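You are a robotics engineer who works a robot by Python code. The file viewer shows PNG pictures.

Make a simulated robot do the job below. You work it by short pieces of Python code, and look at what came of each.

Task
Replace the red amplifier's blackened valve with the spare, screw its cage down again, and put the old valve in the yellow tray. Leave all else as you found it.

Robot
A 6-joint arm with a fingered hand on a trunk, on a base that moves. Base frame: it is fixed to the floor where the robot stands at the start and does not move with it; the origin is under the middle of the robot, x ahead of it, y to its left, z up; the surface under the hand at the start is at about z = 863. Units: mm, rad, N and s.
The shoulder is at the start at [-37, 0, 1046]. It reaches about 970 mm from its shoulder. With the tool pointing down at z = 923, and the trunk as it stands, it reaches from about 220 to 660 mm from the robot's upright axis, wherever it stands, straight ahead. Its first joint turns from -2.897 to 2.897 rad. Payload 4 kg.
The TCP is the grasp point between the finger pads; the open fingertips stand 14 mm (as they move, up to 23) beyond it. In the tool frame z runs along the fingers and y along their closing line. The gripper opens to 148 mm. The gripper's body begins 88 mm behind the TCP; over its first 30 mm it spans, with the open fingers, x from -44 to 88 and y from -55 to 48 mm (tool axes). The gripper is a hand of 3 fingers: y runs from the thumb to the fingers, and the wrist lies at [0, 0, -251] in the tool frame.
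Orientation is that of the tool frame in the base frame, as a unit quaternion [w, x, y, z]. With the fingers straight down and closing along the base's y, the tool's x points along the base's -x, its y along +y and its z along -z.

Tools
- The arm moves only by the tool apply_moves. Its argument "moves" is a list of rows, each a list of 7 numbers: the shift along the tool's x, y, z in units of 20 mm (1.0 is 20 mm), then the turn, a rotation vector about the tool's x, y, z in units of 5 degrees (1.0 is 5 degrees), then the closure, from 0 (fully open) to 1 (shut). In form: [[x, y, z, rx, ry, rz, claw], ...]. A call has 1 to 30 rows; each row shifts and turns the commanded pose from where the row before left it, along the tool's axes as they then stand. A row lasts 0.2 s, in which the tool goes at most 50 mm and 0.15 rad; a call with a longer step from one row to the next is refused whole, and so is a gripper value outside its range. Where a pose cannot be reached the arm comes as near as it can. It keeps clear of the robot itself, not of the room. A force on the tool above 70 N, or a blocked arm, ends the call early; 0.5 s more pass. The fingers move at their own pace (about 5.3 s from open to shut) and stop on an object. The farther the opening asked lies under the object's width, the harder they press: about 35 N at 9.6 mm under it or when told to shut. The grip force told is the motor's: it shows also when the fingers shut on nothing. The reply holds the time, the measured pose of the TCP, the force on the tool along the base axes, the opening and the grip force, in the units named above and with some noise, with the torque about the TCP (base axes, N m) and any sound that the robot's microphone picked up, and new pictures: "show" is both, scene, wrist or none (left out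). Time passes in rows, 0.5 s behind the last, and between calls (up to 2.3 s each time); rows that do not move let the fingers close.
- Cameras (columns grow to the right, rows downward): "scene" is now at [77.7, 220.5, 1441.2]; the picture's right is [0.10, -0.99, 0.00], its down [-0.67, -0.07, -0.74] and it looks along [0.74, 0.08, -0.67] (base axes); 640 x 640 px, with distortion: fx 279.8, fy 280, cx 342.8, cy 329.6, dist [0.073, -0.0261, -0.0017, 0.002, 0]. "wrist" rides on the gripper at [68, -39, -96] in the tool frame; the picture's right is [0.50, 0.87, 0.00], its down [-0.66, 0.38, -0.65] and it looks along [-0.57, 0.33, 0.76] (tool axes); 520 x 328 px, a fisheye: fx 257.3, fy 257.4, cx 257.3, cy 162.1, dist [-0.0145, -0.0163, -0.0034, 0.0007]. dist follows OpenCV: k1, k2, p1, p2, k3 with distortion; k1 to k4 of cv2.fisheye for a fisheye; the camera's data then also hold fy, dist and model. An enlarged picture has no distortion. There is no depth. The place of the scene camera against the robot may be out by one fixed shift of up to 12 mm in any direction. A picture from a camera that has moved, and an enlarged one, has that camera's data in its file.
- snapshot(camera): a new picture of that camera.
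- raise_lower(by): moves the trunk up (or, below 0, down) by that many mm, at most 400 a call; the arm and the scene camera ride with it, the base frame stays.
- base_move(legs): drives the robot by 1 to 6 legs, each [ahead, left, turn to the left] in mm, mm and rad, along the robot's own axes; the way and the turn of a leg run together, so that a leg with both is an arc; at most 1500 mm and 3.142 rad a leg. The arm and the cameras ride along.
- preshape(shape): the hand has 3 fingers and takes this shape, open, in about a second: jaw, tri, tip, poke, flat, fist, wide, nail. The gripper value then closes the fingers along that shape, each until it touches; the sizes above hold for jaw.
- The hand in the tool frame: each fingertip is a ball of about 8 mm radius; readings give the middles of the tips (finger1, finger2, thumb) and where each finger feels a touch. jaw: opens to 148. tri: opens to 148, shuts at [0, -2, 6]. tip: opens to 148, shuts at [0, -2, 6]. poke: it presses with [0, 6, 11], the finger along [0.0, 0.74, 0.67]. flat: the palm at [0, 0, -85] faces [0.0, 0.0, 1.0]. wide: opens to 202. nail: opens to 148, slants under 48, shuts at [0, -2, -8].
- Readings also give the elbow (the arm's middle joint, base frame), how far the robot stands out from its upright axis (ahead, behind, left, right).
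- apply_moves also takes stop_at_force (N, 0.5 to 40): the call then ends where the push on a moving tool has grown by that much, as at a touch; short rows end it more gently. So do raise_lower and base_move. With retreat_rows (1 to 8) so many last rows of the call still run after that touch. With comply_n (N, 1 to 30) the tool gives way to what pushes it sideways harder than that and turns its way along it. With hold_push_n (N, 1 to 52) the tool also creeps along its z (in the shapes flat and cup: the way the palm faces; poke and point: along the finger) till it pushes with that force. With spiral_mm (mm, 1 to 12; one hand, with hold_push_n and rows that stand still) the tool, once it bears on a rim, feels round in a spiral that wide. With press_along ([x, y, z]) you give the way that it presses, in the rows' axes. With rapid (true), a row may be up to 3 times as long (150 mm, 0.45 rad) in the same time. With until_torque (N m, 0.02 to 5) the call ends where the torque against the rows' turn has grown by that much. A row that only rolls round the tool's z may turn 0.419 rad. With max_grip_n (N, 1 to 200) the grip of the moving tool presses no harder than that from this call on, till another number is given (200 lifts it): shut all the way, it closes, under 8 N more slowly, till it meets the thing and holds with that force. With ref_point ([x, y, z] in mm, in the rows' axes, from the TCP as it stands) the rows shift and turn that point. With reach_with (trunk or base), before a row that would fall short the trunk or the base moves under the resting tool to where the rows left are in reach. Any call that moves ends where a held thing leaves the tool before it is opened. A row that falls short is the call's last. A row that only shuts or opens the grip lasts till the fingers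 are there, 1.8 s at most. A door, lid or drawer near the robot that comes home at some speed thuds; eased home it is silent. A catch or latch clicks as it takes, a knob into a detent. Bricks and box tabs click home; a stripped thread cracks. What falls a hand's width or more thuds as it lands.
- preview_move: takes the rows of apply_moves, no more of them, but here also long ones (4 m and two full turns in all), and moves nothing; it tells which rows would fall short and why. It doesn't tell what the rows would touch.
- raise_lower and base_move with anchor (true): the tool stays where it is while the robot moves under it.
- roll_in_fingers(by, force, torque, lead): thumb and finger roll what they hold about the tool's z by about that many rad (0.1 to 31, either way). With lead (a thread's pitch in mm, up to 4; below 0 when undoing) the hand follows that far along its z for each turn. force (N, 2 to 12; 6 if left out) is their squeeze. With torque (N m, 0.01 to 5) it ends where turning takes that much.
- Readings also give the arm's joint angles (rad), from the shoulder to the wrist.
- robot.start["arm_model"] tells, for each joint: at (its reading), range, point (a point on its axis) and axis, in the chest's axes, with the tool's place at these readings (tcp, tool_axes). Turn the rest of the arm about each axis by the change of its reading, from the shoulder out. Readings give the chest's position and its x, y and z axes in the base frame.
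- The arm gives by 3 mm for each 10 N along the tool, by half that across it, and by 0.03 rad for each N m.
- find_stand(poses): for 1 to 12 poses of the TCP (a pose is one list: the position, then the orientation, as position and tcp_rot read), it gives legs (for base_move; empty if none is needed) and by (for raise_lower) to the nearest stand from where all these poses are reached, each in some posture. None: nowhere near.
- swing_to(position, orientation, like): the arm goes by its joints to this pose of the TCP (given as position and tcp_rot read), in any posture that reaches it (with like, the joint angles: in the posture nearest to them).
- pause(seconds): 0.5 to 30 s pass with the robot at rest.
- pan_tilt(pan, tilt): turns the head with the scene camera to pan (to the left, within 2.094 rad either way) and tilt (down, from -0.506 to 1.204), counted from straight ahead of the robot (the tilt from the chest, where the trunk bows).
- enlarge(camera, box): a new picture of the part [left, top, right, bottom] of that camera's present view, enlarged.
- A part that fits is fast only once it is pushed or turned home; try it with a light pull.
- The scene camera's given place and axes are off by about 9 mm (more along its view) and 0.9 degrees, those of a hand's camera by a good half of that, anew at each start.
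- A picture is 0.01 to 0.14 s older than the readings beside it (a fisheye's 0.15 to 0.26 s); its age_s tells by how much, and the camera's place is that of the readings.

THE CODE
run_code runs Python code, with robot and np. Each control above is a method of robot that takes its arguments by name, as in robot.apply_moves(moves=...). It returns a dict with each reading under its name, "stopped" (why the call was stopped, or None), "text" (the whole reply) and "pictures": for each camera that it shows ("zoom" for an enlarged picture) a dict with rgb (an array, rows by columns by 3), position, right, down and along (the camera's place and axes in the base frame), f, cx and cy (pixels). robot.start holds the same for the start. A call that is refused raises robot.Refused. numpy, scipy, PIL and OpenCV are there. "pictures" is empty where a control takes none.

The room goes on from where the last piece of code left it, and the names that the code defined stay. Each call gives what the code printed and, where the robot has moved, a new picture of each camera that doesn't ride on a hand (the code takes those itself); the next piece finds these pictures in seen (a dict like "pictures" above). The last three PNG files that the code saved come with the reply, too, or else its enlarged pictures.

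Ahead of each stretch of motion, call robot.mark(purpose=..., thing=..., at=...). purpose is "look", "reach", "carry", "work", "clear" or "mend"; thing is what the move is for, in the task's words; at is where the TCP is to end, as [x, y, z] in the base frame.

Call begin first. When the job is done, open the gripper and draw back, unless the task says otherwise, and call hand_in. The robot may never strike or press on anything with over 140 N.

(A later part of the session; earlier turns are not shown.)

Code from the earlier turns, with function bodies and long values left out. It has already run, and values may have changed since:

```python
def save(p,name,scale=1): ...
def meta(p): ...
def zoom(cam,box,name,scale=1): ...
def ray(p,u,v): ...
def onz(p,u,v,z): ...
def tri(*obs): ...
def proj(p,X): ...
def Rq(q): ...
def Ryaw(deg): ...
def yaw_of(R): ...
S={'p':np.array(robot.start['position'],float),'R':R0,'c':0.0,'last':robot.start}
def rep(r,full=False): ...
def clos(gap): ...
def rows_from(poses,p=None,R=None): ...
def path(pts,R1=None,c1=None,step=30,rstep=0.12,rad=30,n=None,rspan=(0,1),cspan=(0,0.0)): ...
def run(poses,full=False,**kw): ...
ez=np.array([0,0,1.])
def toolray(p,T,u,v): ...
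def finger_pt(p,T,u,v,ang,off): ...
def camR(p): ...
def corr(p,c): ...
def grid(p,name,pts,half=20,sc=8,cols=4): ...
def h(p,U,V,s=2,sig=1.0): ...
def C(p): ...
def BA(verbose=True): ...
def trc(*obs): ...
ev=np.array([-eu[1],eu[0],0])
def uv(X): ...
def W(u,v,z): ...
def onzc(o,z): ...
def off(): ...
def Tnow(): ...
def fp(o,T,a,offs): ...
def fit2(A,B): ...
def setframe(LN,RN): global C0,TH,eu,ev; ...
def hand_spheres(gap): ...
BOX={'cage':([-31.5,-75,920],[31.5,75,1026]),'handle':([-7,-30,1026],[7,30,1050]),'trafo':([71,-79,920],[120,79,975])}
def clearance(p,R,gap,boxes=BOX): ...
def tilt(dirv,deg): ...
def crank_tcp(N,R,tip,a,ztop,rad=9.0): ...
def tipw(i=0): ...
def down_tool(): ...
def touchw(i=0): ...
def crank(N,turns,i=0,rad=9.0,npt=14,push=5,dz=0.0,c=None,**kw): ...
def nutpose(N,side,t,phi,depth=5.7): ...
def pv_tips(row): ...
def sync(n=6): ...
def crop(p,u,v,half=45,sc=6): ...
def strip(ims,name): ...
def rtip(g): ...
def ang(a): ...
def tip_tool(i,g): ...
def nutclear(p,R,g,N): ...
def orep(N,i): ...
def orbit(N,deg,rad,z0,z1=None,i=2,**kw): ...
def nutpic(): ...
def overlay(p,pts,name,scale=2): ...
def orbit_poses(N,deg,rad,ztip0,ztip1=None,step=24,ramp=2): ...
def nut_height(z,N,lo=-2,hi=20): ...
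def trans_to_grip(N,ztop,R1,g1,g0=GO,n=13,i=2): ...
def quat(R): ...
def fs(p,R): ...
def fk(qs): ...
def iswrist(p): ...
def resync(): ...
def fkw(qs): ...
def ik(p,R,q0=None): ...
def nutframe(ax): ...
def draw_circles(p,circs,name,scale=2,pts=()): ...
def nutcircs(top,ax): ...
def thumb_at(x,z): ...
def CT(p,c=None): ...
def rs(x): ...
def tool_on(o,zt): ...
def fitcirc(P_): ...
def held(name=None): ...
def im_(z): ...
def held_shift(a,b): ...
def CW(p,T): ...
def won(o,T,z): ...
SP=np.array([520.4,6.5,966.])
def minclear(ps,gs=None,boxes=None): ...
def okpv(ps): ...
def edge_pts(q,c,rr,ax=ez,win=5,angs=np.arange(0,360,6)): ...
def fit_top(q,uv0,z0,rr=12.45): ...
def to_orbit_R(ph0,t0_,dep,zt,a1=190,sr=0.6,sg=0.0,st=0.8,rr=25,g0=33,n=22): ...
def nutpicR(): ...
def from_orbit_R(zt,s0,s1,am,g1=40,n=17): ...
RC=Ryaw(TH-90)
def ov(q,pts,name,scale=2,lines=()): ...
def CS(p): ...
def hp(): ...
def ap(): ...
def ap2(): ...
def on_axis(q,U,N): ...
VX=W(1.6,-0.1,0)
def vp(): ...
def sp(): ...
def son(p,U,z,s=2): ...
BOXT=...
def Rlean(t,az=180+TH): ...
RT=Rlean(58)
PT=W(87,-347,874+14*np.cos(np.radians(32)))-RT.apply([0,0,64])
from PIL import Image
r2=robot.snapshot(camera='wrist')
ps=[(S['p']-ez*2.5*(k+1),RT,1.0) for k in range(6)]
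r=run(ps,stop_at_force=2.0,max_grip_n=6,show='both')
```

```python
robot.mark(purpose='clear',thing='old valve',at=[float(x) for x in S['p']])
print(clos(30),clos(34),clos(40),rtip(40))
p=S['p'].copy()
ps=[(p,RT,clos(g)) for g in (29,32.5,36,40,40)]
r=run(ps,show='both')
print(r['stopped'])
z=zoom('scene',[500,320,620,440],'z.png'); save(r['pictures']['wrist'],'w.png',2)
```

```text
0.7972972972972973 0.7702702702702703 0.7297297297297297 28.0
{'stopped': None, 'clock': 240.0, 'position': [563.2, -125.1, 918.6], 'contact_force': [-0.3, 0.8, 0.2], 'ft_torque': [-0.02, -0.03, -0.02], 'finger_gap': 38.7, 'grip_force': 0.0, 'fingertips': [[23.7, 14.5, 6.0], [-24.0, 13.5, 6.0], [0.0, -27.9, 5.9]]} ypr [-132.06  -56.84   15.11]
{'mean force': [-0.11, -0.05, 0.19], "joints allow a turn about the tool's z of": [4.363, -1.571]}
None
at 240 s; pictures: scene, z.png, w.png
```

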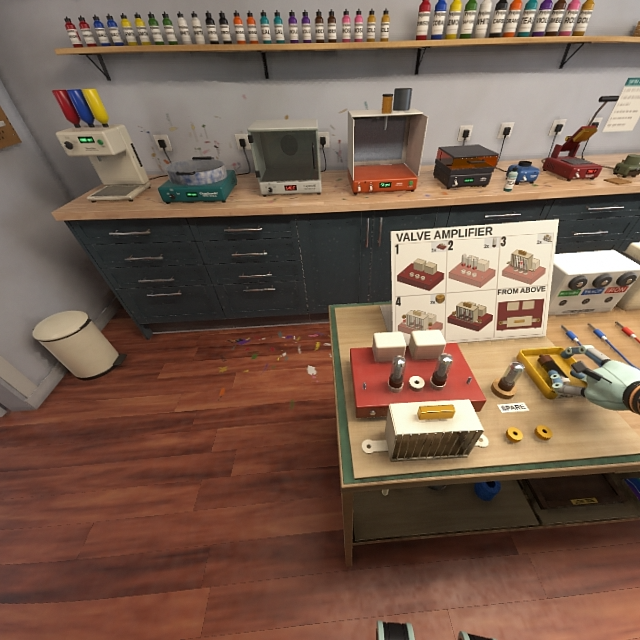

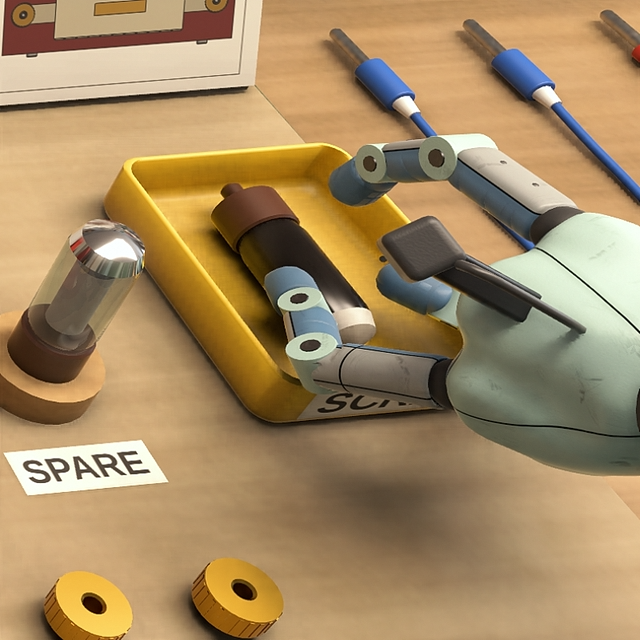

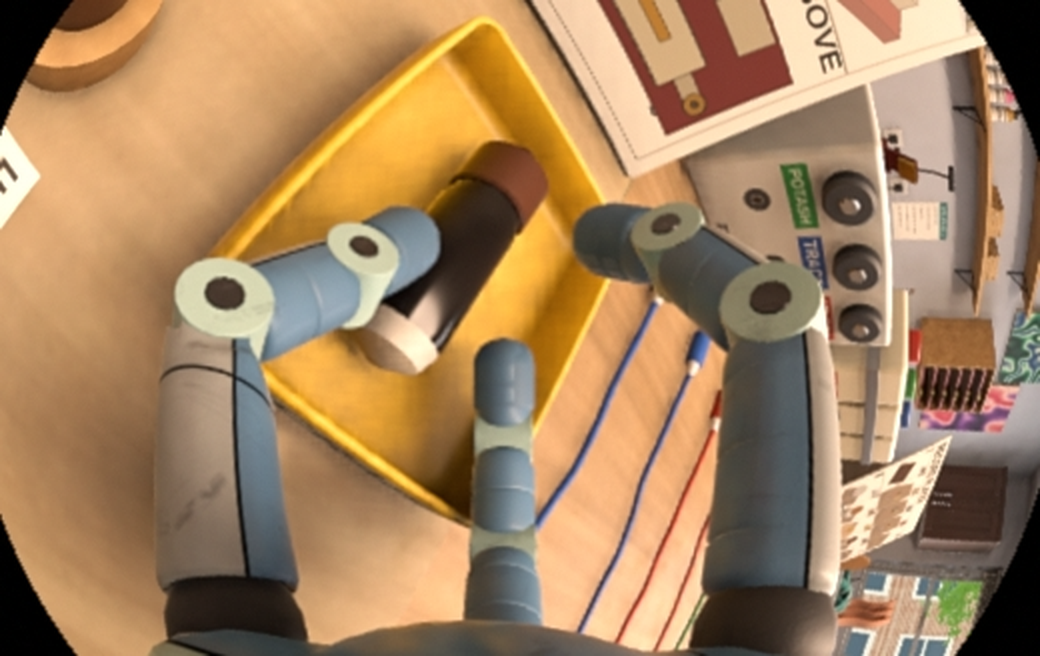

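```python
print(SP, uv(SP), BOX.keys(), BOXT['spare'], BOX)
SPx=np.array([SP[0],SP[1],0.])
p=S['p'].copy()
pts=[p+np.array([-4,2,75]), SPx+ez*1035, SPx+ez*985]
ps=path(pts,RC,clos(42),step=22,rad=45,rspan=(0.1,0.85),cspan=(0.3,0.8))
print(len(ps)); print(np.round([q[0] for q in ps],0))
print(minclear(ps,[42]*len(ps),BOXT)); print(okpv(ps))
```

```text
[520.4   6.5 966. ] [  11.98 -209.78  966.  ] dict_keys(['cage', 'handle', 'trafo', 'chassis', 'spare']) ([np.float64(-0.18083408205847284), np.float64(-223.06216739922198), 880], [np.float64(25.819165917941525), np.float64(-197.06216739922198), 966]) {'cage': ([-31.5, -75, 920], [31.5, 75, 1026]), 'handle': ([-7, -30, 1026], [7, 30, 1050]), 'trafo': ([71, -79, 920], [120, 79, 975]), 'chassis': ([-55, -134, 880], [122, 134, 925]), 'spare': ([np.float64(-0.18083408205847284), np.float64(-223.06216739922198), 880], [np.float64(25.819165917941525), np.float64(-197.06216739922198), 966])}
21
[[ 563. -125.  924.]
 [ 562. -125.  932.]
 [ 562. -124.  941.]
 [ 561. -124.  951.]
 [ 561. -124.  963.]
 [ 559. -121.  975.]
 [ 557. -115.  987.]
 [ 554. -105.  997.]
 [ 550.  -92. 1003.]
 [ 546.  -78. 1008.]
 [ 542.  -65. 1012.]
 [ 537.  -51. 1017.]
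 [ 533.  -37. 1021.]
 [ 530.  -24. 1025.]
 [ 526.  -12. 1029.]
 [ 522.    0. 1027.]
 [ 521.    6. 1018.]
 [ 520.    6. 1007.]
 [ 520.    6.  998.]
 [ 520.    6.  991.]
 [ 520.    6.  985.]]
{'near': 11.4, 'left': 13.4, 'right': 7.5, 'far': 66.0, 'floor': 26.7, 'spare': 9.0}
21 every row is in reach
None
at 240 s; pictures: scene
```

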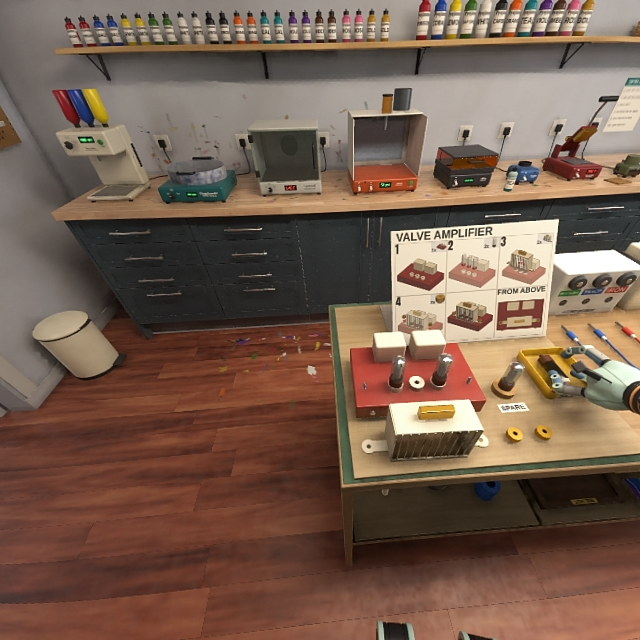

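```python
robot.mark(purpose='reach',thing='spare valve',at=[float(SP[0]),float(SP[1]),951.0])
r=run(ps,show='both')
print(r['stopped'])
w=robot.snapshot(camera='wrist')['pictures']['wrist']; save(w,'w.png',2)
q=CW(w,(S['p'],S['R']))
u0=proj(q,np.array([SP[0],SP[1],962.]))
print(u0)
zw=zoom('wrist',[int(u0[0])-45,int(u0[1])-45,int(u0[0])+45,int(u0[1])+45],'zw.png',2)
zs=zoom('scene',[460,320,560,420],'z.png')
```

```text
{'stopped': None, 'clock': 244.7, 'position': [520.8, 5.5, 987.0], 'contact_force': [-0.5, -0.5, -0.2], 'ft_torque': [0.03, -0.01, 0.0], 'finger_gap': 41.6, 'grip_force': 0.0, 'fingertips': [[25.4, 14.1, 6.1], [-25.2, 13.6, 6.0], [0.1, -28.6, 5.9]]} ypr [-80.67   0.09   0.07]
{"joints allow a turn about the tool's z of": [3.316, -2.618]}
None
[253.24 126.86]
at 245 s; pictures: scene, w.png, zw.png, z.png
```

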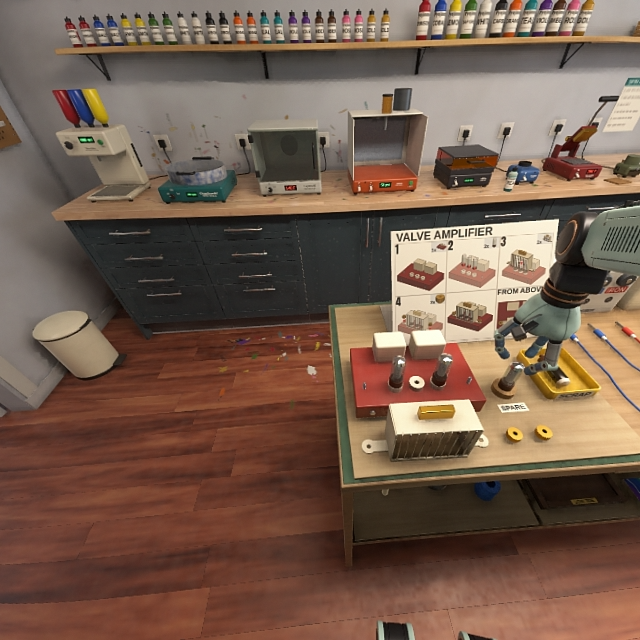

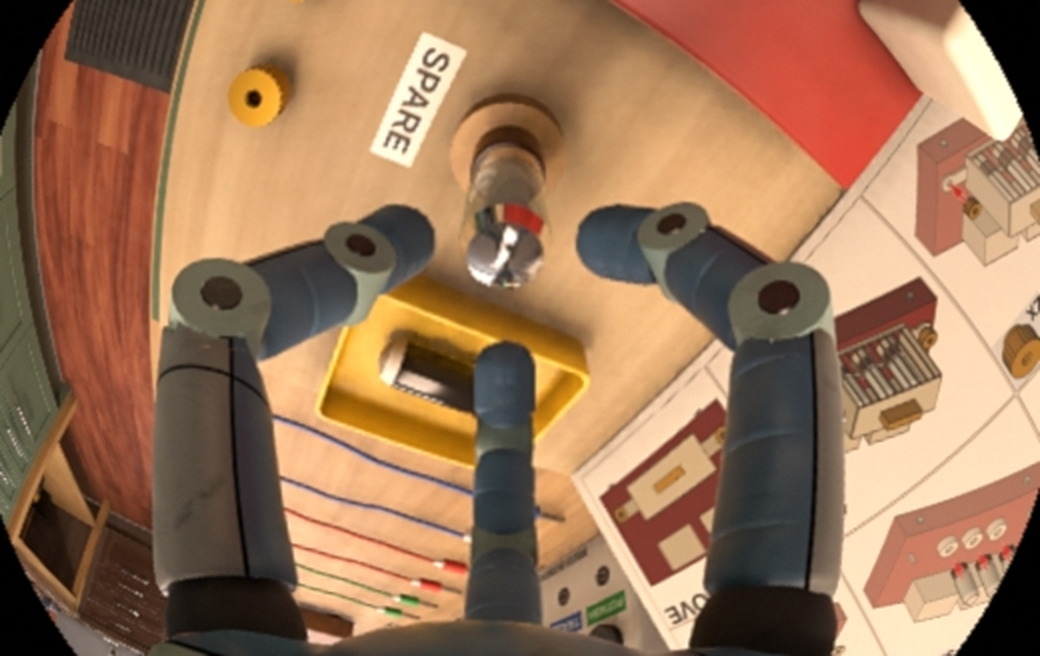

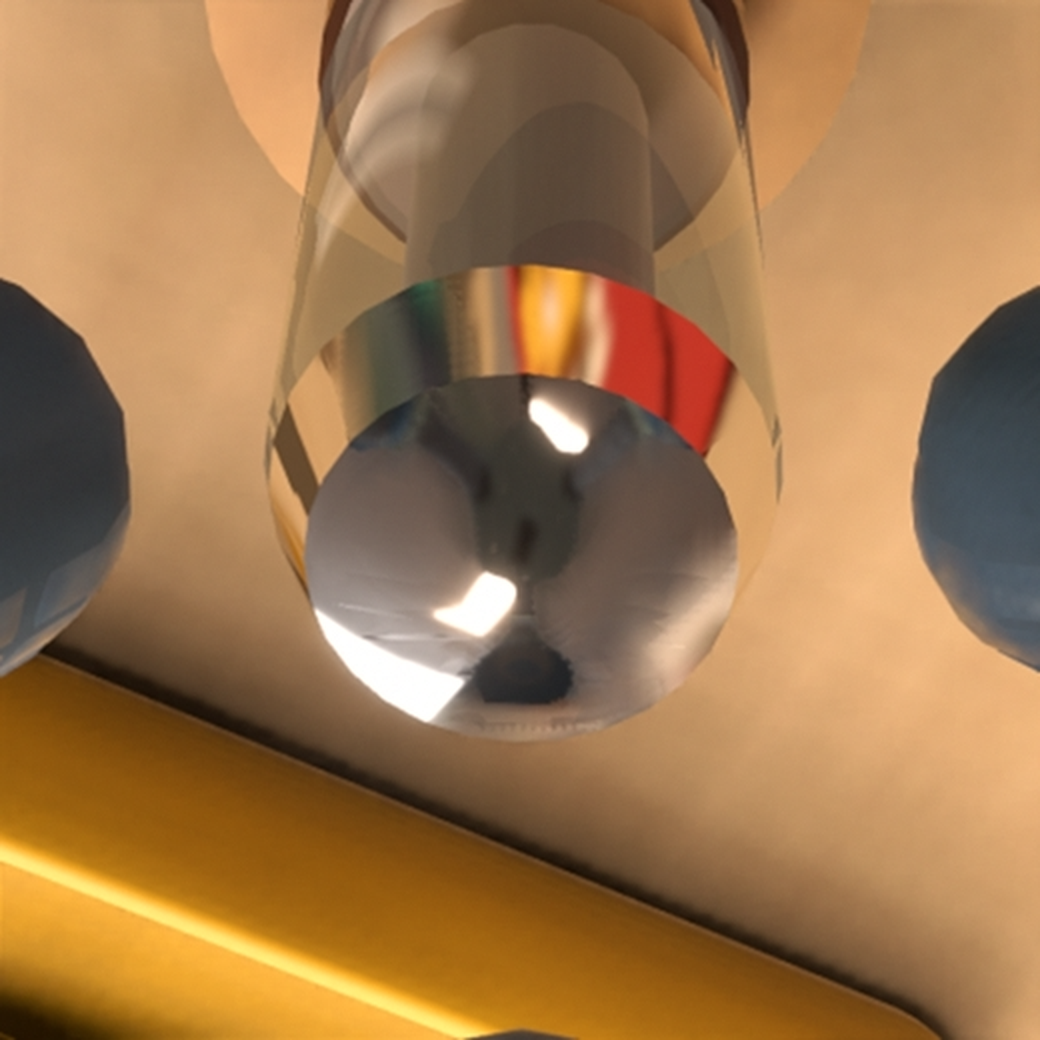

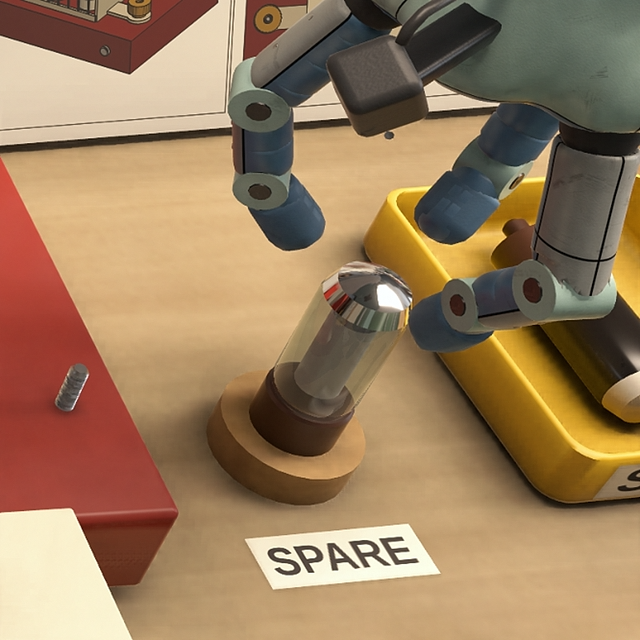

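```python
qz=CW(zw,(S['p'],S['R']))
pts=[(306,560),(738,555),(525,374),(420,397),(640,408),(706,457),(345,455),(430,721),(315,612)]
for z in (958,960,962,964,966):
    P_=np.array([onz(qz,(U+0.5)/2-0.5,(V+0.5)/2-0.5,z) for U,V in pts])
    print(z,fitcirc(P_))
print(S['p'])
```

```text
958 (array([522.6 ,   3.55]), 11.17, 0.17)
960 (array([521.8 ,   4.57]), 10.99, 0.17)
962 (array([520.99,   5.6 ]), 10.81, 0.16)
964 (array([520.18,   6.62]), 10.63, 0.16)
966 (array([519.37,   7.64]), 10.45, 0.16)
[520.4   6.5 985. ]
at 245 s; pictures: none, as the robot has not moved
```

```python
PS=np.array([520.8,5.9,951.0])
ps=path([PS],RC,clos(35),step=12)
r=run(ps,stop_at_force=5)
if not r['stopped']:
    r=run([(PS,RC,1.0)]*3,max_grip_n=6,show='both')
    save(r['pictures']['wrist'],'w.png',2)
zs=zoom('scene',[470,335,550,415],'z.png')
```

```text
{'stopped': None, 'clock': 246.4, 'position': [521.7, 6.7, 951.0], 'contact_force': [-0.8, 0.1, -0.1], 'ft_torque': [0.03, -0.02, -0.03], 'finger_gap': 33.8, 'grip_force': 0.0, 'fingertips': [[21.4, 13.8, 6.8], [-22.1, 12.4, 5.5], [0.1, -25.4, 6.2]]} ypr [-80.67   0.25   0.06]
{"joints allow a turn about the tool's z of": [3.316, -2.618]}
{'stopped': None, 'clock': 247.8, 'position': [521.7, 6.6, 951.3], 'contact_force': [-0.1, -0.4, -1.1], 'ft_torque': [-0.03, 0.04, 0.0], 'finger_gap': 23.1, 'grip_force': 6.1, 'fingertips': [[16.5, 9.2, 5.5], [-16.8, 10.5, 5.6], [-0.2, -19.2, 6.3]]} ypr [-80.67   0.09   0.07]
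{'mean force': [-0.31, -0.11, 0.16], 'touch': [[11.6, 7.1, 6.1], [-13.7, 7.9, 6.1], [-1.2, -13.1, 6.0]], "joints allow a turn about the tool's z of": [3.316, -2.618]}
at 248 s; pictures: scene, w.png, z.png
```

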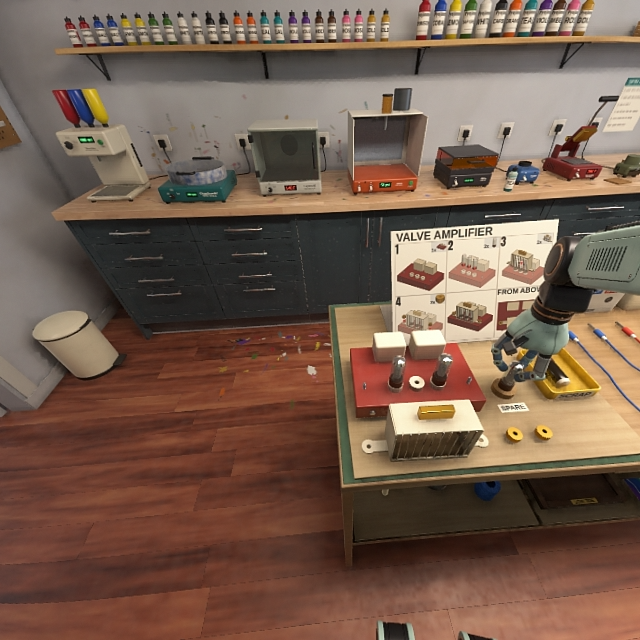

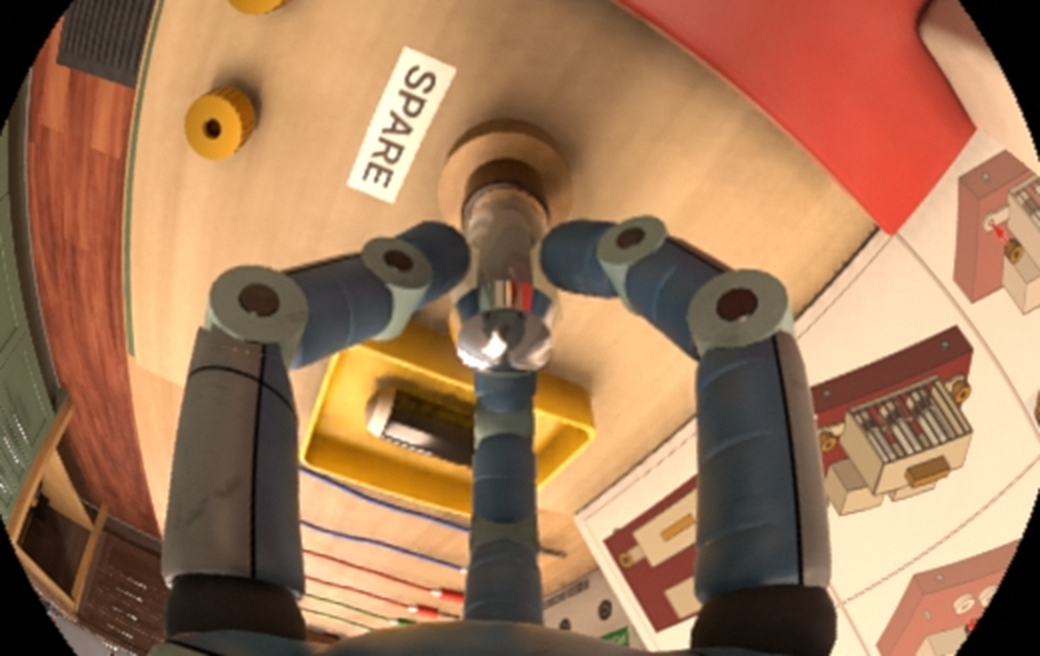

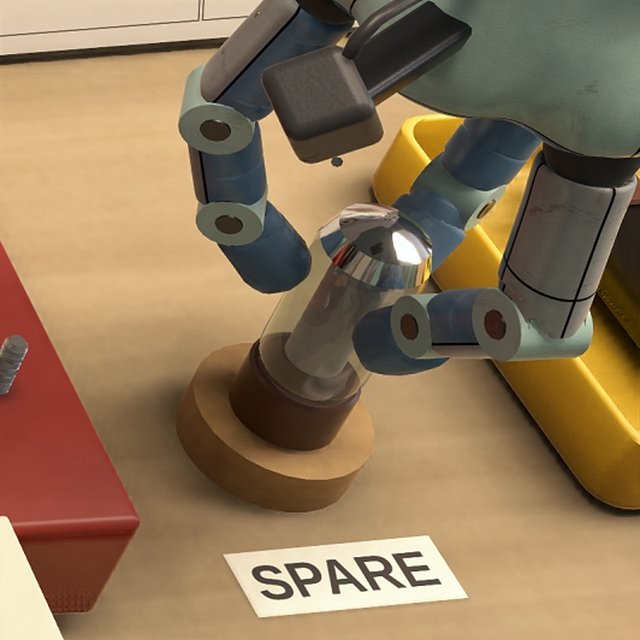

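```python
zw0=zoom('wrist',[190,65,320,195],'zw0.png',1); T_zw0=(S['p'].copy(),S['R'])
VXx=np.array([VX[0],VX[1],0.])
pts=[PS*[1,1,0]+ez*1060, VXx+ez*1118+ev*(-75), VXx+ez*1118, VXx+ez*1028]
ps=path(pts,RC,1.0,step=22,rad=35)
print(len(ps)); print(np.round([uv(q[0]) for q in ps],0)); okpv(ps)
robot.mark(purpose='carry',thing='spare valve',at=[float(VX[0]),float(VX[1]),1001.0])
k=next(i for i,q in enumerate(ps) if q[0][2]>980)
r=run(ps[:k+1],max_grip_n=6); print(k)
zs=zoom('scene',[470,320,560,410],'z.png')
zw1=zoom('wrist',[190,65,320,195],'zw1.png',1)
```

```text
24
[[  12. -210.  959.]
 [  12. -210.  969.]
 [  12. -210.  981.]
 [  12. -210.  995.]
 [  12. -210. 1011.]
 [  12. -210. 1028.]
 [  12. -207. 1046.]
 [  11. -196. 1063.]
 [  10. -179. 1074.]
 [   8. -160. 1082.]
 [   7. -140. 1090.]
 [   5. -120. 1099.]
 [   4. -100. 1107.]
 [   2.  -80. 1113.]
 [   2.  -59. 1117.]
 [   2.  -39. 1118.]
 [   2.  -20. 1116.]
 [   2.   -5. 1105.]
 [   2.   -0. 1088.]
 [   2.   -0. 1072.]
 [   2.   -0. 1058.]
 [   2.   -0. 1046.]
 [   2.   -0. 1036.]
 [   2.   -0. 1028.]]
24 every row is in reach
{'stopped': None, 'clock': 248.9, 'position': [521.7, 5.4, 981.3], 'contact_force': [-0.6, -0.3, -0.6], 'ft_torque': [0.0, 0.0, 0.01], 'finger_gap': 23.1, 'grip_force': 5.9, 'fingertips': [[16.5, 9.2, 5.5], [-16.8, 10.5, 5.6], [-0.2, -19.2, 6.3]]} ypr [-80.67   0.09   0.07]
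{'touch': [[11.4, 6.5, 6.0], [-12.5, 8.2, 6.3], [-0.9, -13.4, 5.6]], "joints allow a turn about the tool's z of": [3.316, -2.618]}
2
at 249 s; pictures: scene, zw0.png, z.png, zw1.png
```

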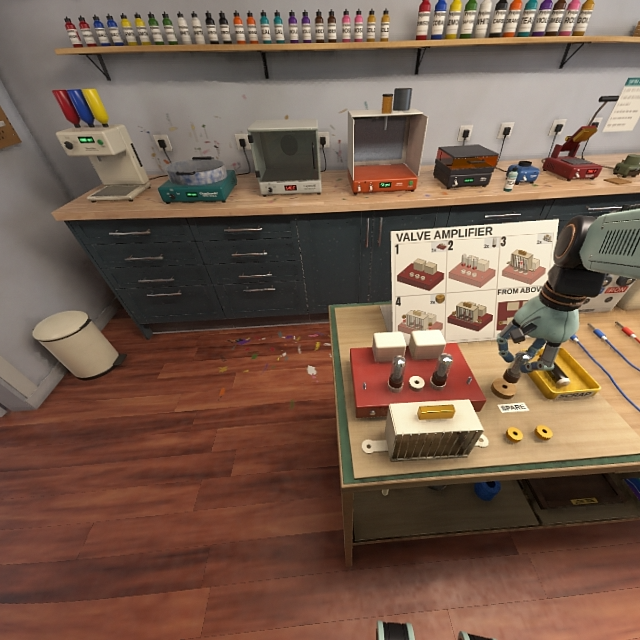

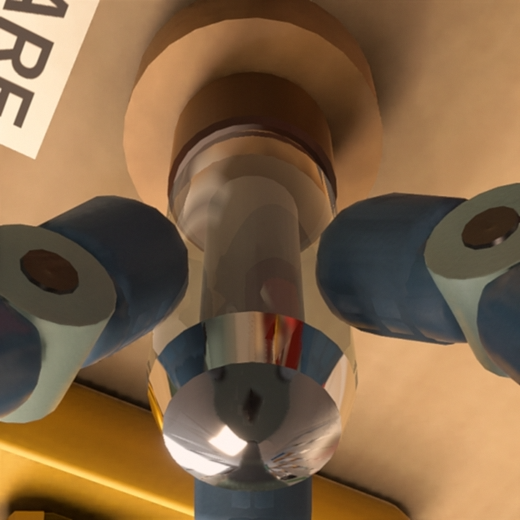

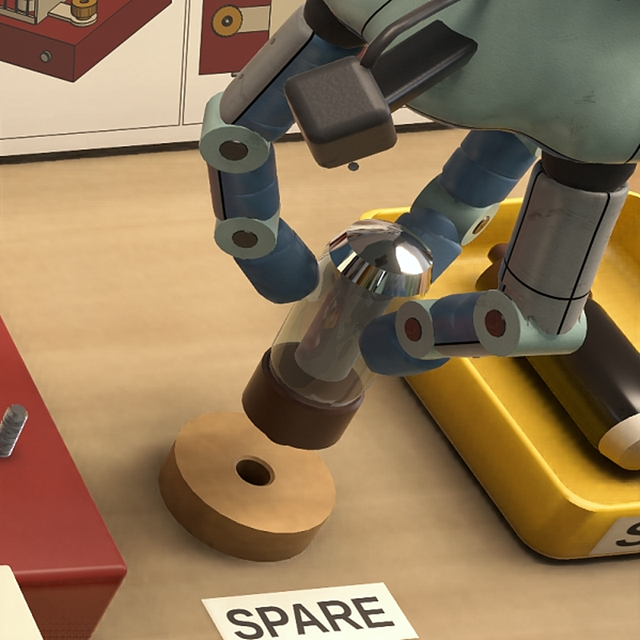

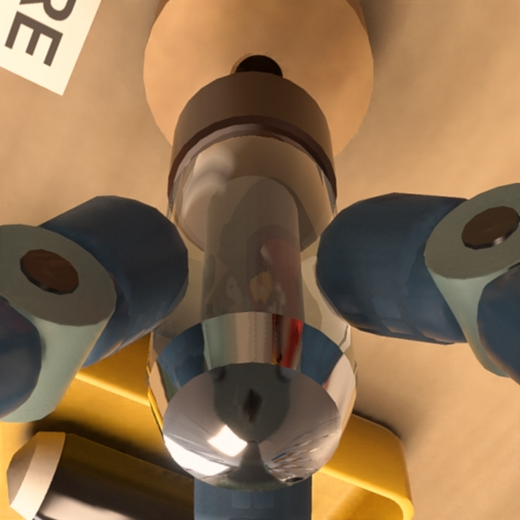

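```python
r=run(ps[k+1:],max_grip_n=6)
zw2=zoom('wrist',[190,45,320,175],'zw2.png',2)
zs=zoom('scene',[382,325,452,395],'z.png',2)
```

```text
{'stopped': None, 'clock': 253.4, 'position': [476.5, 211.9, 1028.2], 'contact_force': [0.6, 0.0, -0.6], 'ft_torque': [-0.03, 0.0, -0.01], 'finger_gap': 23.3, 'grip_force': 6.0, 'fingertips': [[16.4, 8.5, 6.5], [-17.8, 10.2, 6.4], [-0.2, -19.2, 6.3]]} ypr [-80.67   0.25   0.06]
{'touch': [[10.7, 7.1, 5.5], [-13.1, 7.6, 6.0], [-1.5, -13.1, 6.3]], "joints allow a turn about the tool's z of": [2.793, -2.967]}
at 253 s; pictures: scene, zw2.png, z.png
```

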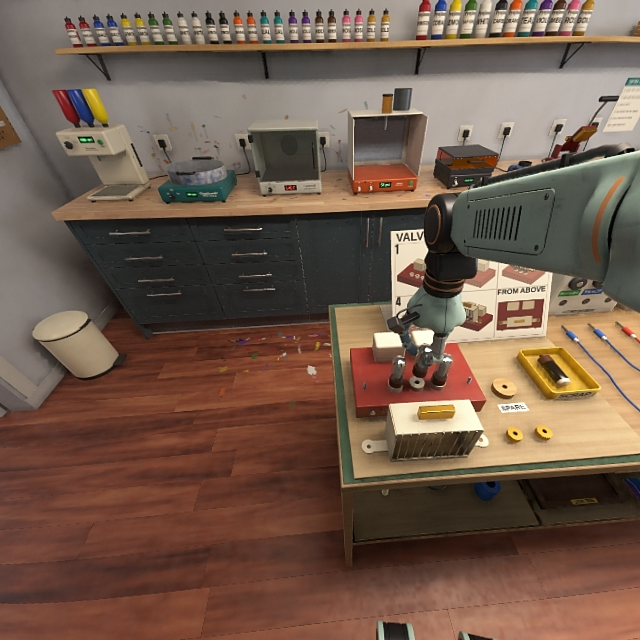

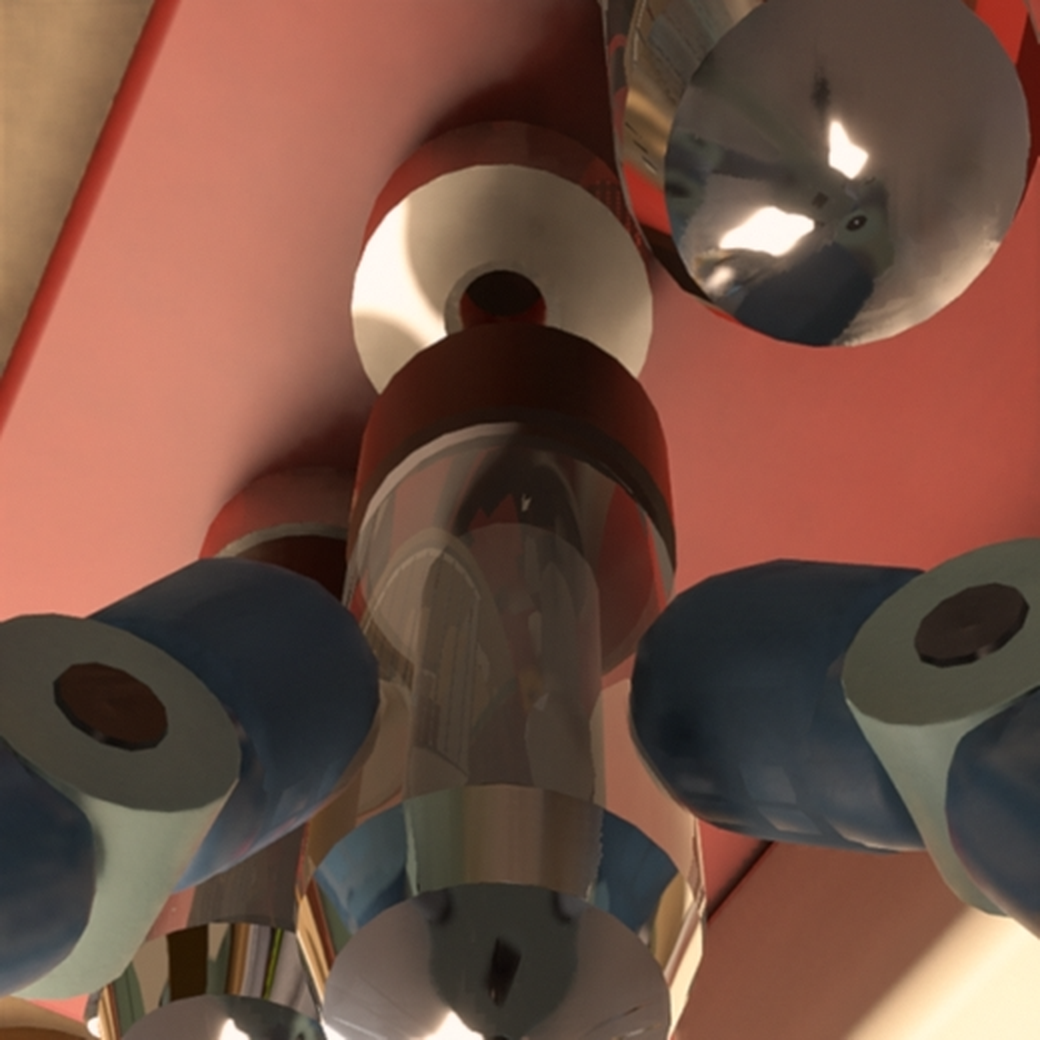

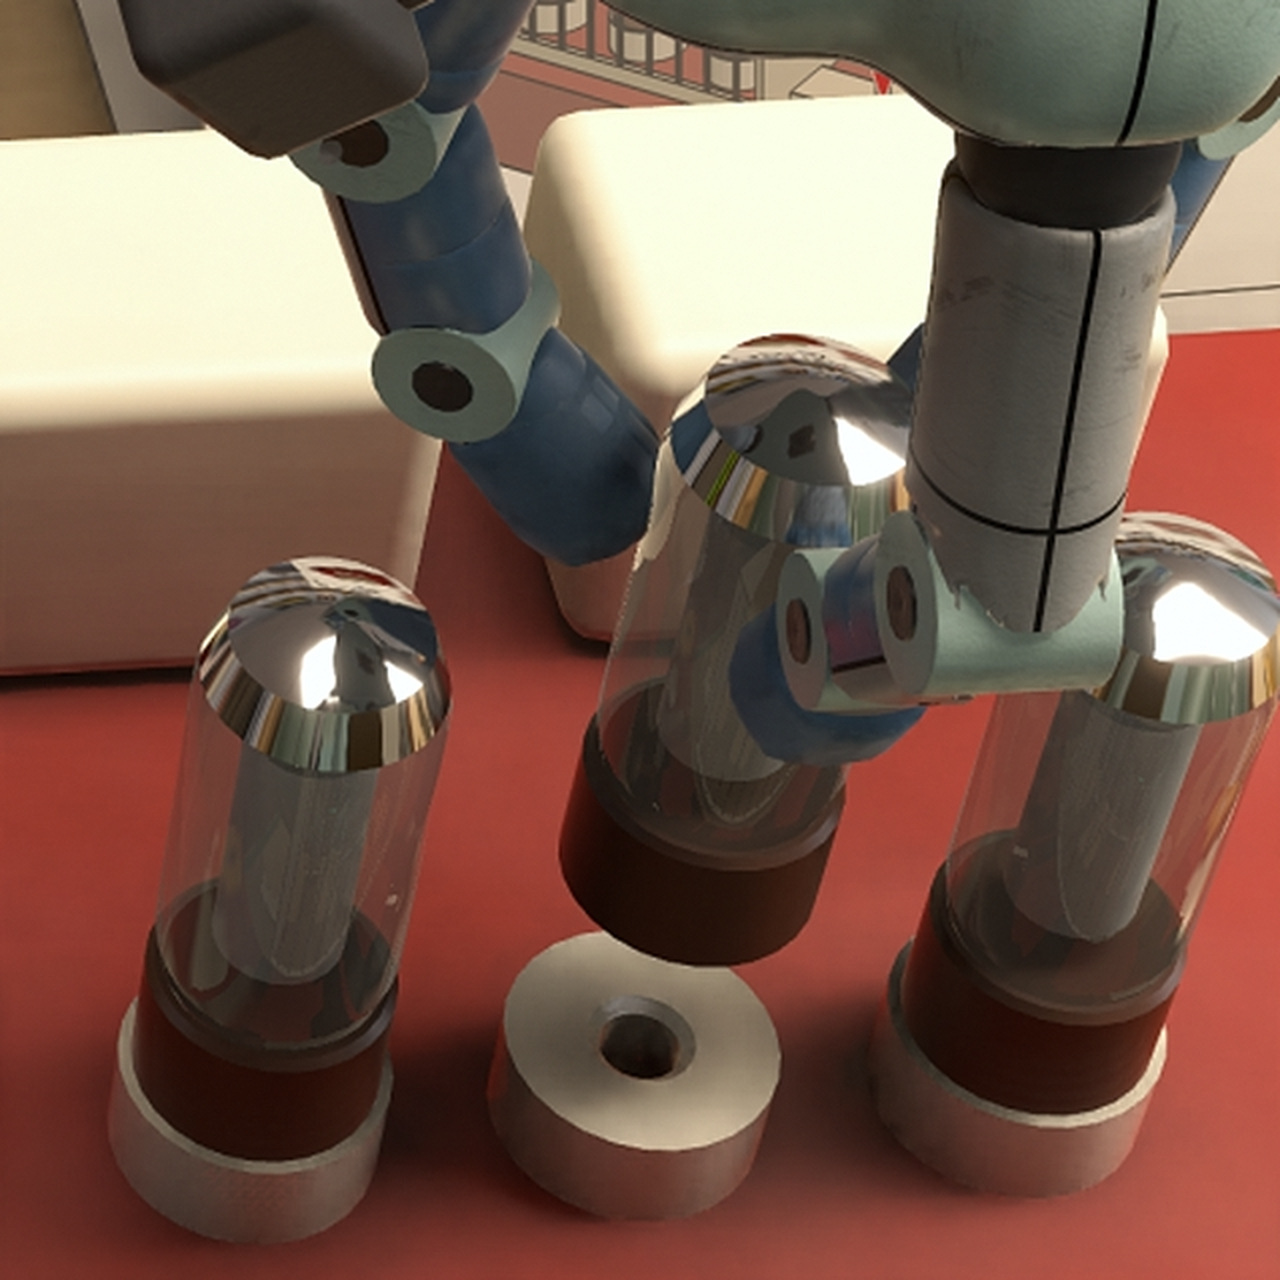

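```python
def circ_on(q,pts,z,s=2):
    return fitcirc(np.array([onz(q,(U+0.5)/s-0.5,(V+0.5)/s-0.5,z) for U,V in pts]))
def circ_fix(q,pts,z,rr,s=2):
    from scipy.optimize import least_squares
    P_=np.array([onz(q,(U+0.5)/s-0.5,(V+0.5)/s-0.5,z) for U,V in pts])[:,:2]
    c0=fitcirc(np.c_[P_,np.zeros(len(P_))])[0]
    o=least_squares(lambda c:np.linalg.norm(P_-c,axis=1)-rr,c0); return np.round(o.x,2),round(float(np.std(o.fun)),2)
qw=CW(zw2,(S['p'],S['R'])); qs=CS(zs)
wsock=[(352,305),(500,164),(652,310),(400,203),(600,200),(380,392),(640,375)]
wbase=[(378,395),(410,358),(460,330),(515,322),(570,333),(620,365),(655,405)]
ssock=[(503,1020),(780,1058),(660,1150),(545,1105),(745,1122),(560,943),(755,990)]
sbase=[(560,860),(578,905),(625,946),(700,966),(760,958),(800,930)]
print('wrist sock',circ_on(qw,wsock,937)); print('scene sock',circ_on(qs,ssock,937))
for z in (963,964,965):
    print(z,'wrist base',circ_on(qw,wbase,z),circ_fix(qw,wbase,z,14),'scene base',circ_on(qs,sbase,z),circ_fix(qs,sbase,z,14))
print(S['p'])
```

```text
wrist sock (array([473.15, 211.26]), 15.52, 0.11)
scene sock (array([474.97, 210.97]), 15.9, 0.4)
963 wrist base (array([477.07, 208.65]), 14.69, 0.17) (array([476.55, 209.32]), 0.19) scene base (array([479.58, 209.78]), 14.3, 0.14) (array([479.21, 209.89]), 0.14)
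964 wrist base (array([476.76, 209.04]), 14.6, 0.17) (array([476.31, 209.62]), 0.17) scene base (array([478.75, 210.03]), 14.27, 0.14) (array([478.42, 210.13]), 0.14)
965 wrist base (array([476.45, 209.43]), 14.51, 0.17) (array([476.07, 209.92]), 0.15) scene base (array([477.92, 210.27]), 14.24, 0.14) (array([477.62, 210.36]), 0.13)
[ 474.99  211.47 1028.  ]
at 253 s; pictures: none, as the robot has not moved
```

```python
wcap=[(325,1020),(345,965),(410,905),(500,883),(590,898),(650,950),(670,1010)]
scap=[(706,390),(735,448),(830,484),(780,474),(880,478)]
for z in (1038,1039,1040):
    print(z,circ_on(qw,wcap,z),circ_fix(qw,wcap,z,10.9),circ_on(qs,scap,z),circ_fix(qs,scap,z,10.9))
ncap=[(665,180),(700,275),(770,335),(850,346),(940,310),(1005,235),(1030,140),(700,70)]
print('left neighbour cap',circ_on(qw,ncap,1011.7), W(1.6,45,0))
sn=[(230,625),(260,682),(340,714),(410,697),(438,650)]
print('left neighbour cap scene',circ_on(qs,sn,1011.7),circ_fix(qs,sn,1011.7,10.9))
print(np.round(RC.as_matrix(),3)); print(np.mean([robot.snapshot(camera='wrist')['pictures']['wrist']['position'] for _ in range(6)],0)-RC.apply([68,-39,-96]))
```

```text
1038 (array([477.25, 208.45]), 10.95, 0.33) (array([477.22, 208.49]), 0.23) (array([480.77, 208.99]), 11.21, 0.07) (array([480.45, 209.2 ]), 0.1)
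1039 (array([476.68, 209.18]), 10.82, 0.33) (array([476.75, 209.1 ]), 0.23) (array([479.77, 209.29]), 11.18, 0.07) (array([479.49, 209.47]), 0.09)
1040 (array([476.1 , 209.91]), 10.69, 0.32) (array([476.29, 209.71]), 0.25) (array([478.78, 209.58]), 11.15, 0.07) (array([478.52, 209.75]), 0.09)
left neighbour cap (array([464.82, 255.44]), 10.68, 0.23) [467.43 255.93   0.  ]
left neighbour cap scene (array([467.45, 256.17]), 11.02, 0.06) (array([467.31, 256.17]), 0.07)
[[-0.17  0.99  0.  ]
 [ 0.99  0.17  0.  ]
 [ 0.    0.   -1.  ]]
[ 475.15  210.6  1028.5 ]
at 253 s; pictures: none, as the robot has not moved
```

```python
PV=S['p']+np.array([-3.2,1.3,-11.5])
r=run(path([PV],RC,1.0,n=3),max_grip_n=6,stop_at_force=3)
zw2=zoom('wrist',[190,45,320,175],'zw2.png',2)
zs=zoom('scene',[382,325,452,395],'z.png',2)
```

```text
{'stopped': None, 'clock': 254.3, 'position': [471.6, 211.7, 1016.6], 'contact_force': [-0.7, -0.2, -0.2], 'ft_torque': [-0.03, -0.01, 0.0], 'finger_gap': 23.3, 'grip_force': 5.4, 'fingertips': [[16.4, 8.5, 6.5], [-17.8, 10.2, 6.4], [-0.2, -19.2, 6.3]]} ypr [-80.67   0.09   0.07]
{'touch': [[11.1, 6.9, 5.8], [-13.5, 7.5, 5.9], [-1.0, -12.2, 6.3]], "joints allow a turn about the tool's z of": [2.793, -2.967]}
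at 254 s; pictures: scene, zw2.png, z.png
```

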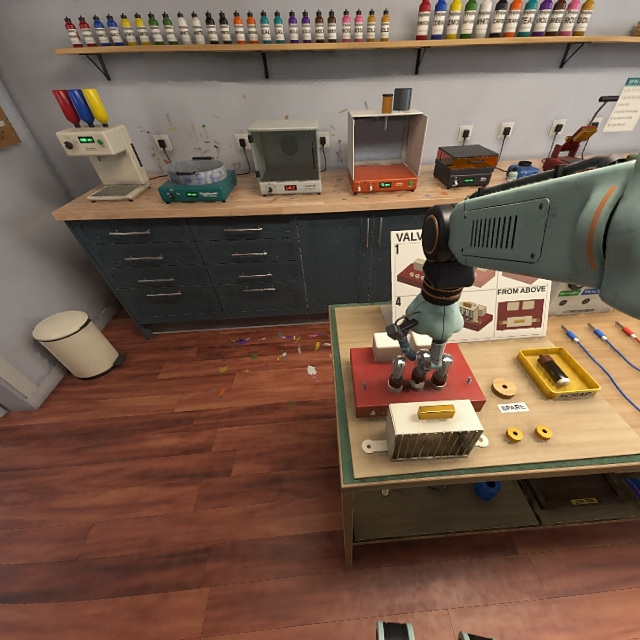

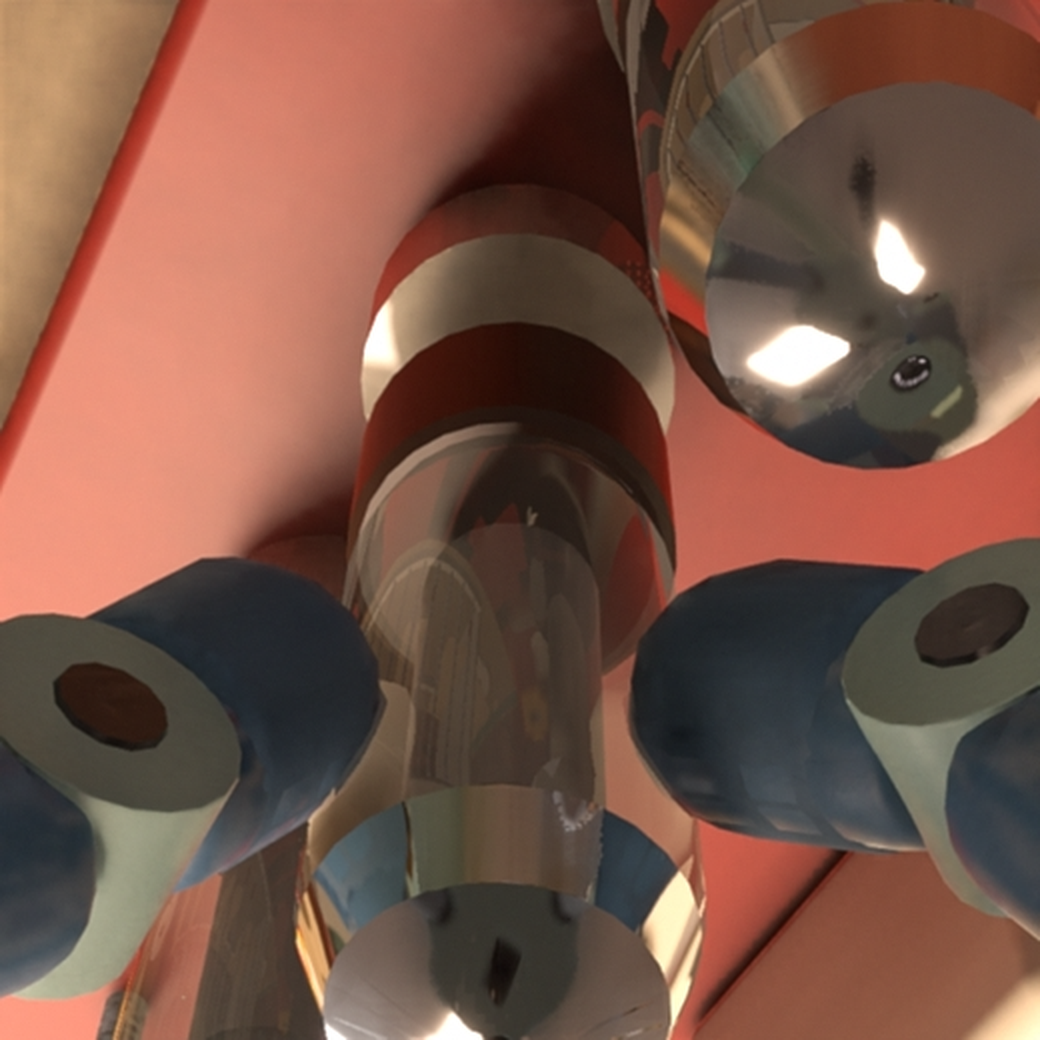

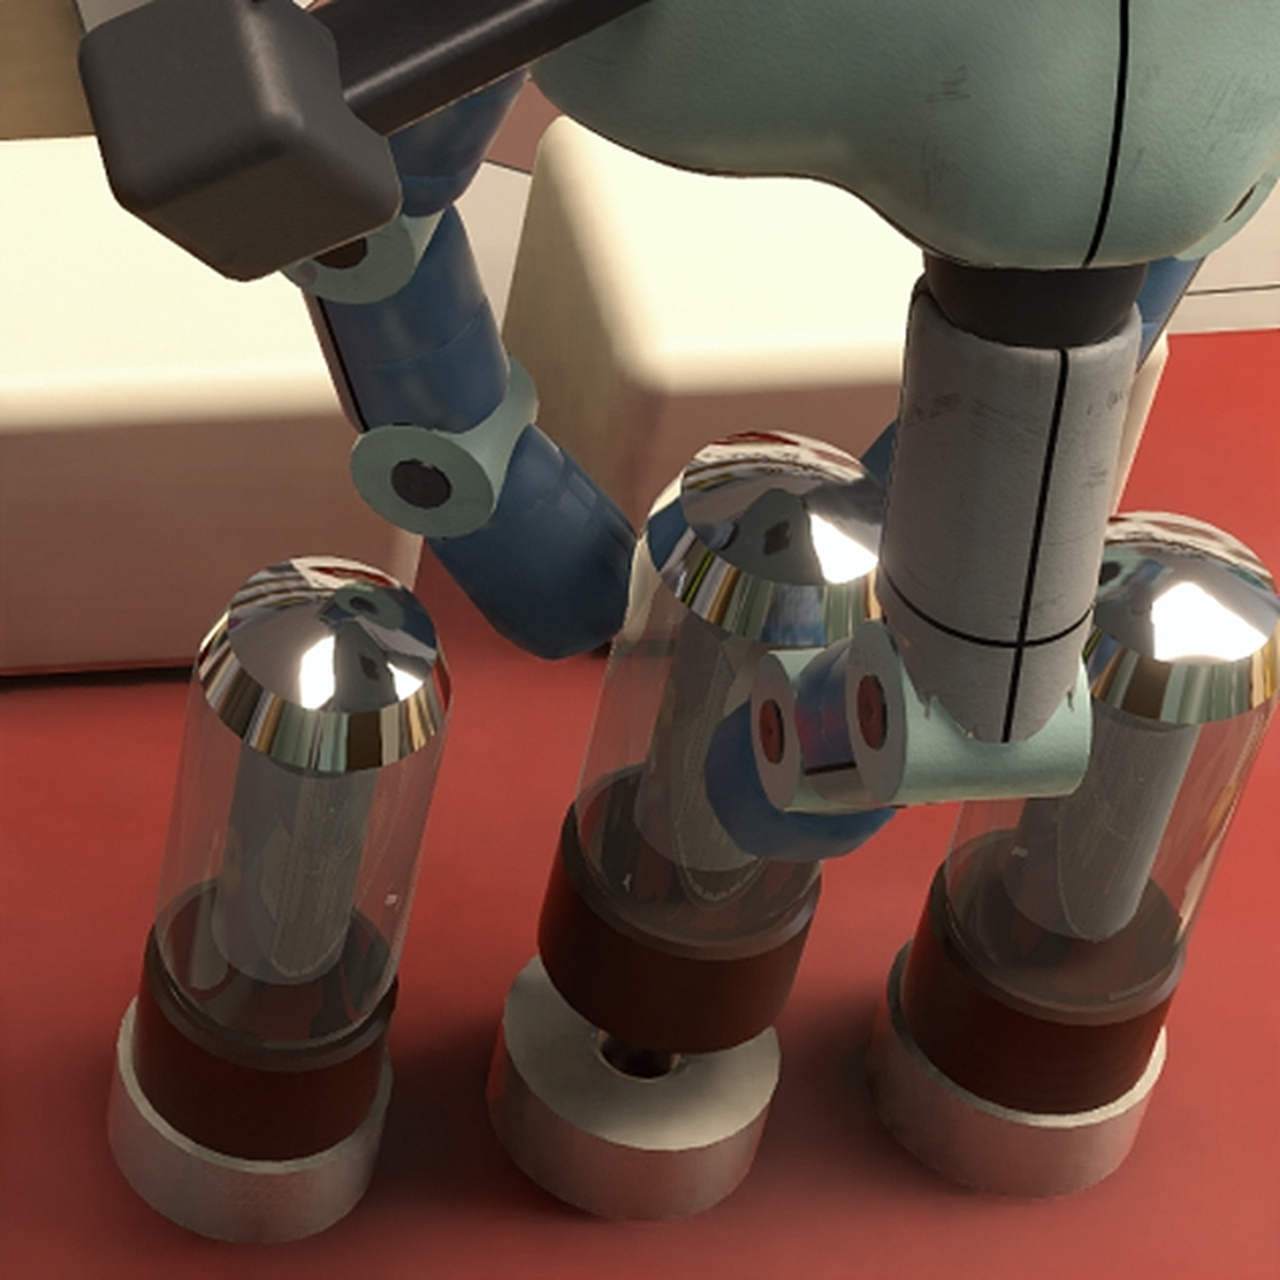

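```python
qw=CW(zw2,(S['p'],S['R'])); qs=CS(zs)
wsock=[(361,370),(378,312),(425,262),(480,237),(530,233),(590,250),(645,295),(672,355)]
sbase=[(538,945),(556,990),(600,1029),(680,1051),(740,1044),(785,1012)]
zb=S['p'][2]-64
print(circ_on(qw,wsock,937),circ_fix(qw,wsock,937,15.6),circ_fix(qw,wbase,zb,14.1))
print(circ_fix(qs,ssock,937,15.9),circ_fix(qs,sbase,zb,14.2))
```

```text
(array([472.96, 211.5 ]), 15.69, 0.07) (array([472.89, 211.58]), 0.05) (array([473.18, 210.82]), 0.15)
(array([474.88, 210.86]), 0.25) (array([475.16, 210.67]), 0.27)
at 254 s; pictures: none, as the robot has not moved
```

```python
PV=S['p']+np.array([-0.2,0.4,0]); PV[2]=1000.0
robot.mark(purpose='work',thing='spare valve',at=[float(x) for x in PV])
ps=[(np.r_[PV[:2],z],RC,1.0) for z in (1014,1011,1008,1005.5,1003,1001,999.5,998)]
r=run(ps,max_grip_n=14,stop_at_force=8)
if r['stopped']: sync()
print(r['text'][-300:])
zs=zoom('scene',[382,325,452,395],'z.png',2)
```

```text
{'stopped': "stopped in row 8: the force on the tool changed by as much as was asked; the commanded pose now lies on the row's line, as far along as the tool got", 'clock': 256.5, 'position': [472.8, 212.0, 1003.3], 'contact_force': [-1.7, 0.1, 0.8], 'ft_torque': [-0.02, 0.03, 0.01], 'finger_gap': 23.2, 'grip_force': 13.9, 'fingertips': [[16.4, 9.0, 4.8], [-16.6, 9.6, 6.0], [0.3, -17.9, 4.9]]} ypr [-80.67   0.09   0.07]
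{'touch': [[12.6, 7.3, 5.0], [-11.6, 9.0, 6.3], [-0.9, -12.1, 6.0]], "joints allow a turn about the tool's z of": [2.793, -2.967], 'stopped in row 8': "the force on the tool changed by as much as was asked; the commanded pose now lies on the row's line, as far along as the tool got"}
STOPPED stopped in row 8: the force on the tool changed by as much as was asked; the commanded pose now lies on the row's line, as far along as the tool got
sync [ 472.37  212.49 1003.61] was [ 472.8  212.  1003.3] meas [472.8, 212.0, 1003.3]
sition: [-67.2, 107.4, 1053.2]
chest axes: [[0.9837, 0.0107, -0.1794], [-0.0109, 0.9999, 0.0], [0.1794, 0.0019, 0.9838]]
head pan, tilt: [0.101, 0.737]
stopped in row 8: the force on the tool changed by as much as was asked; the commanded pose now lies on the row's line, as far along as the tool got
at 257 s; pictures: scene, z.png
```

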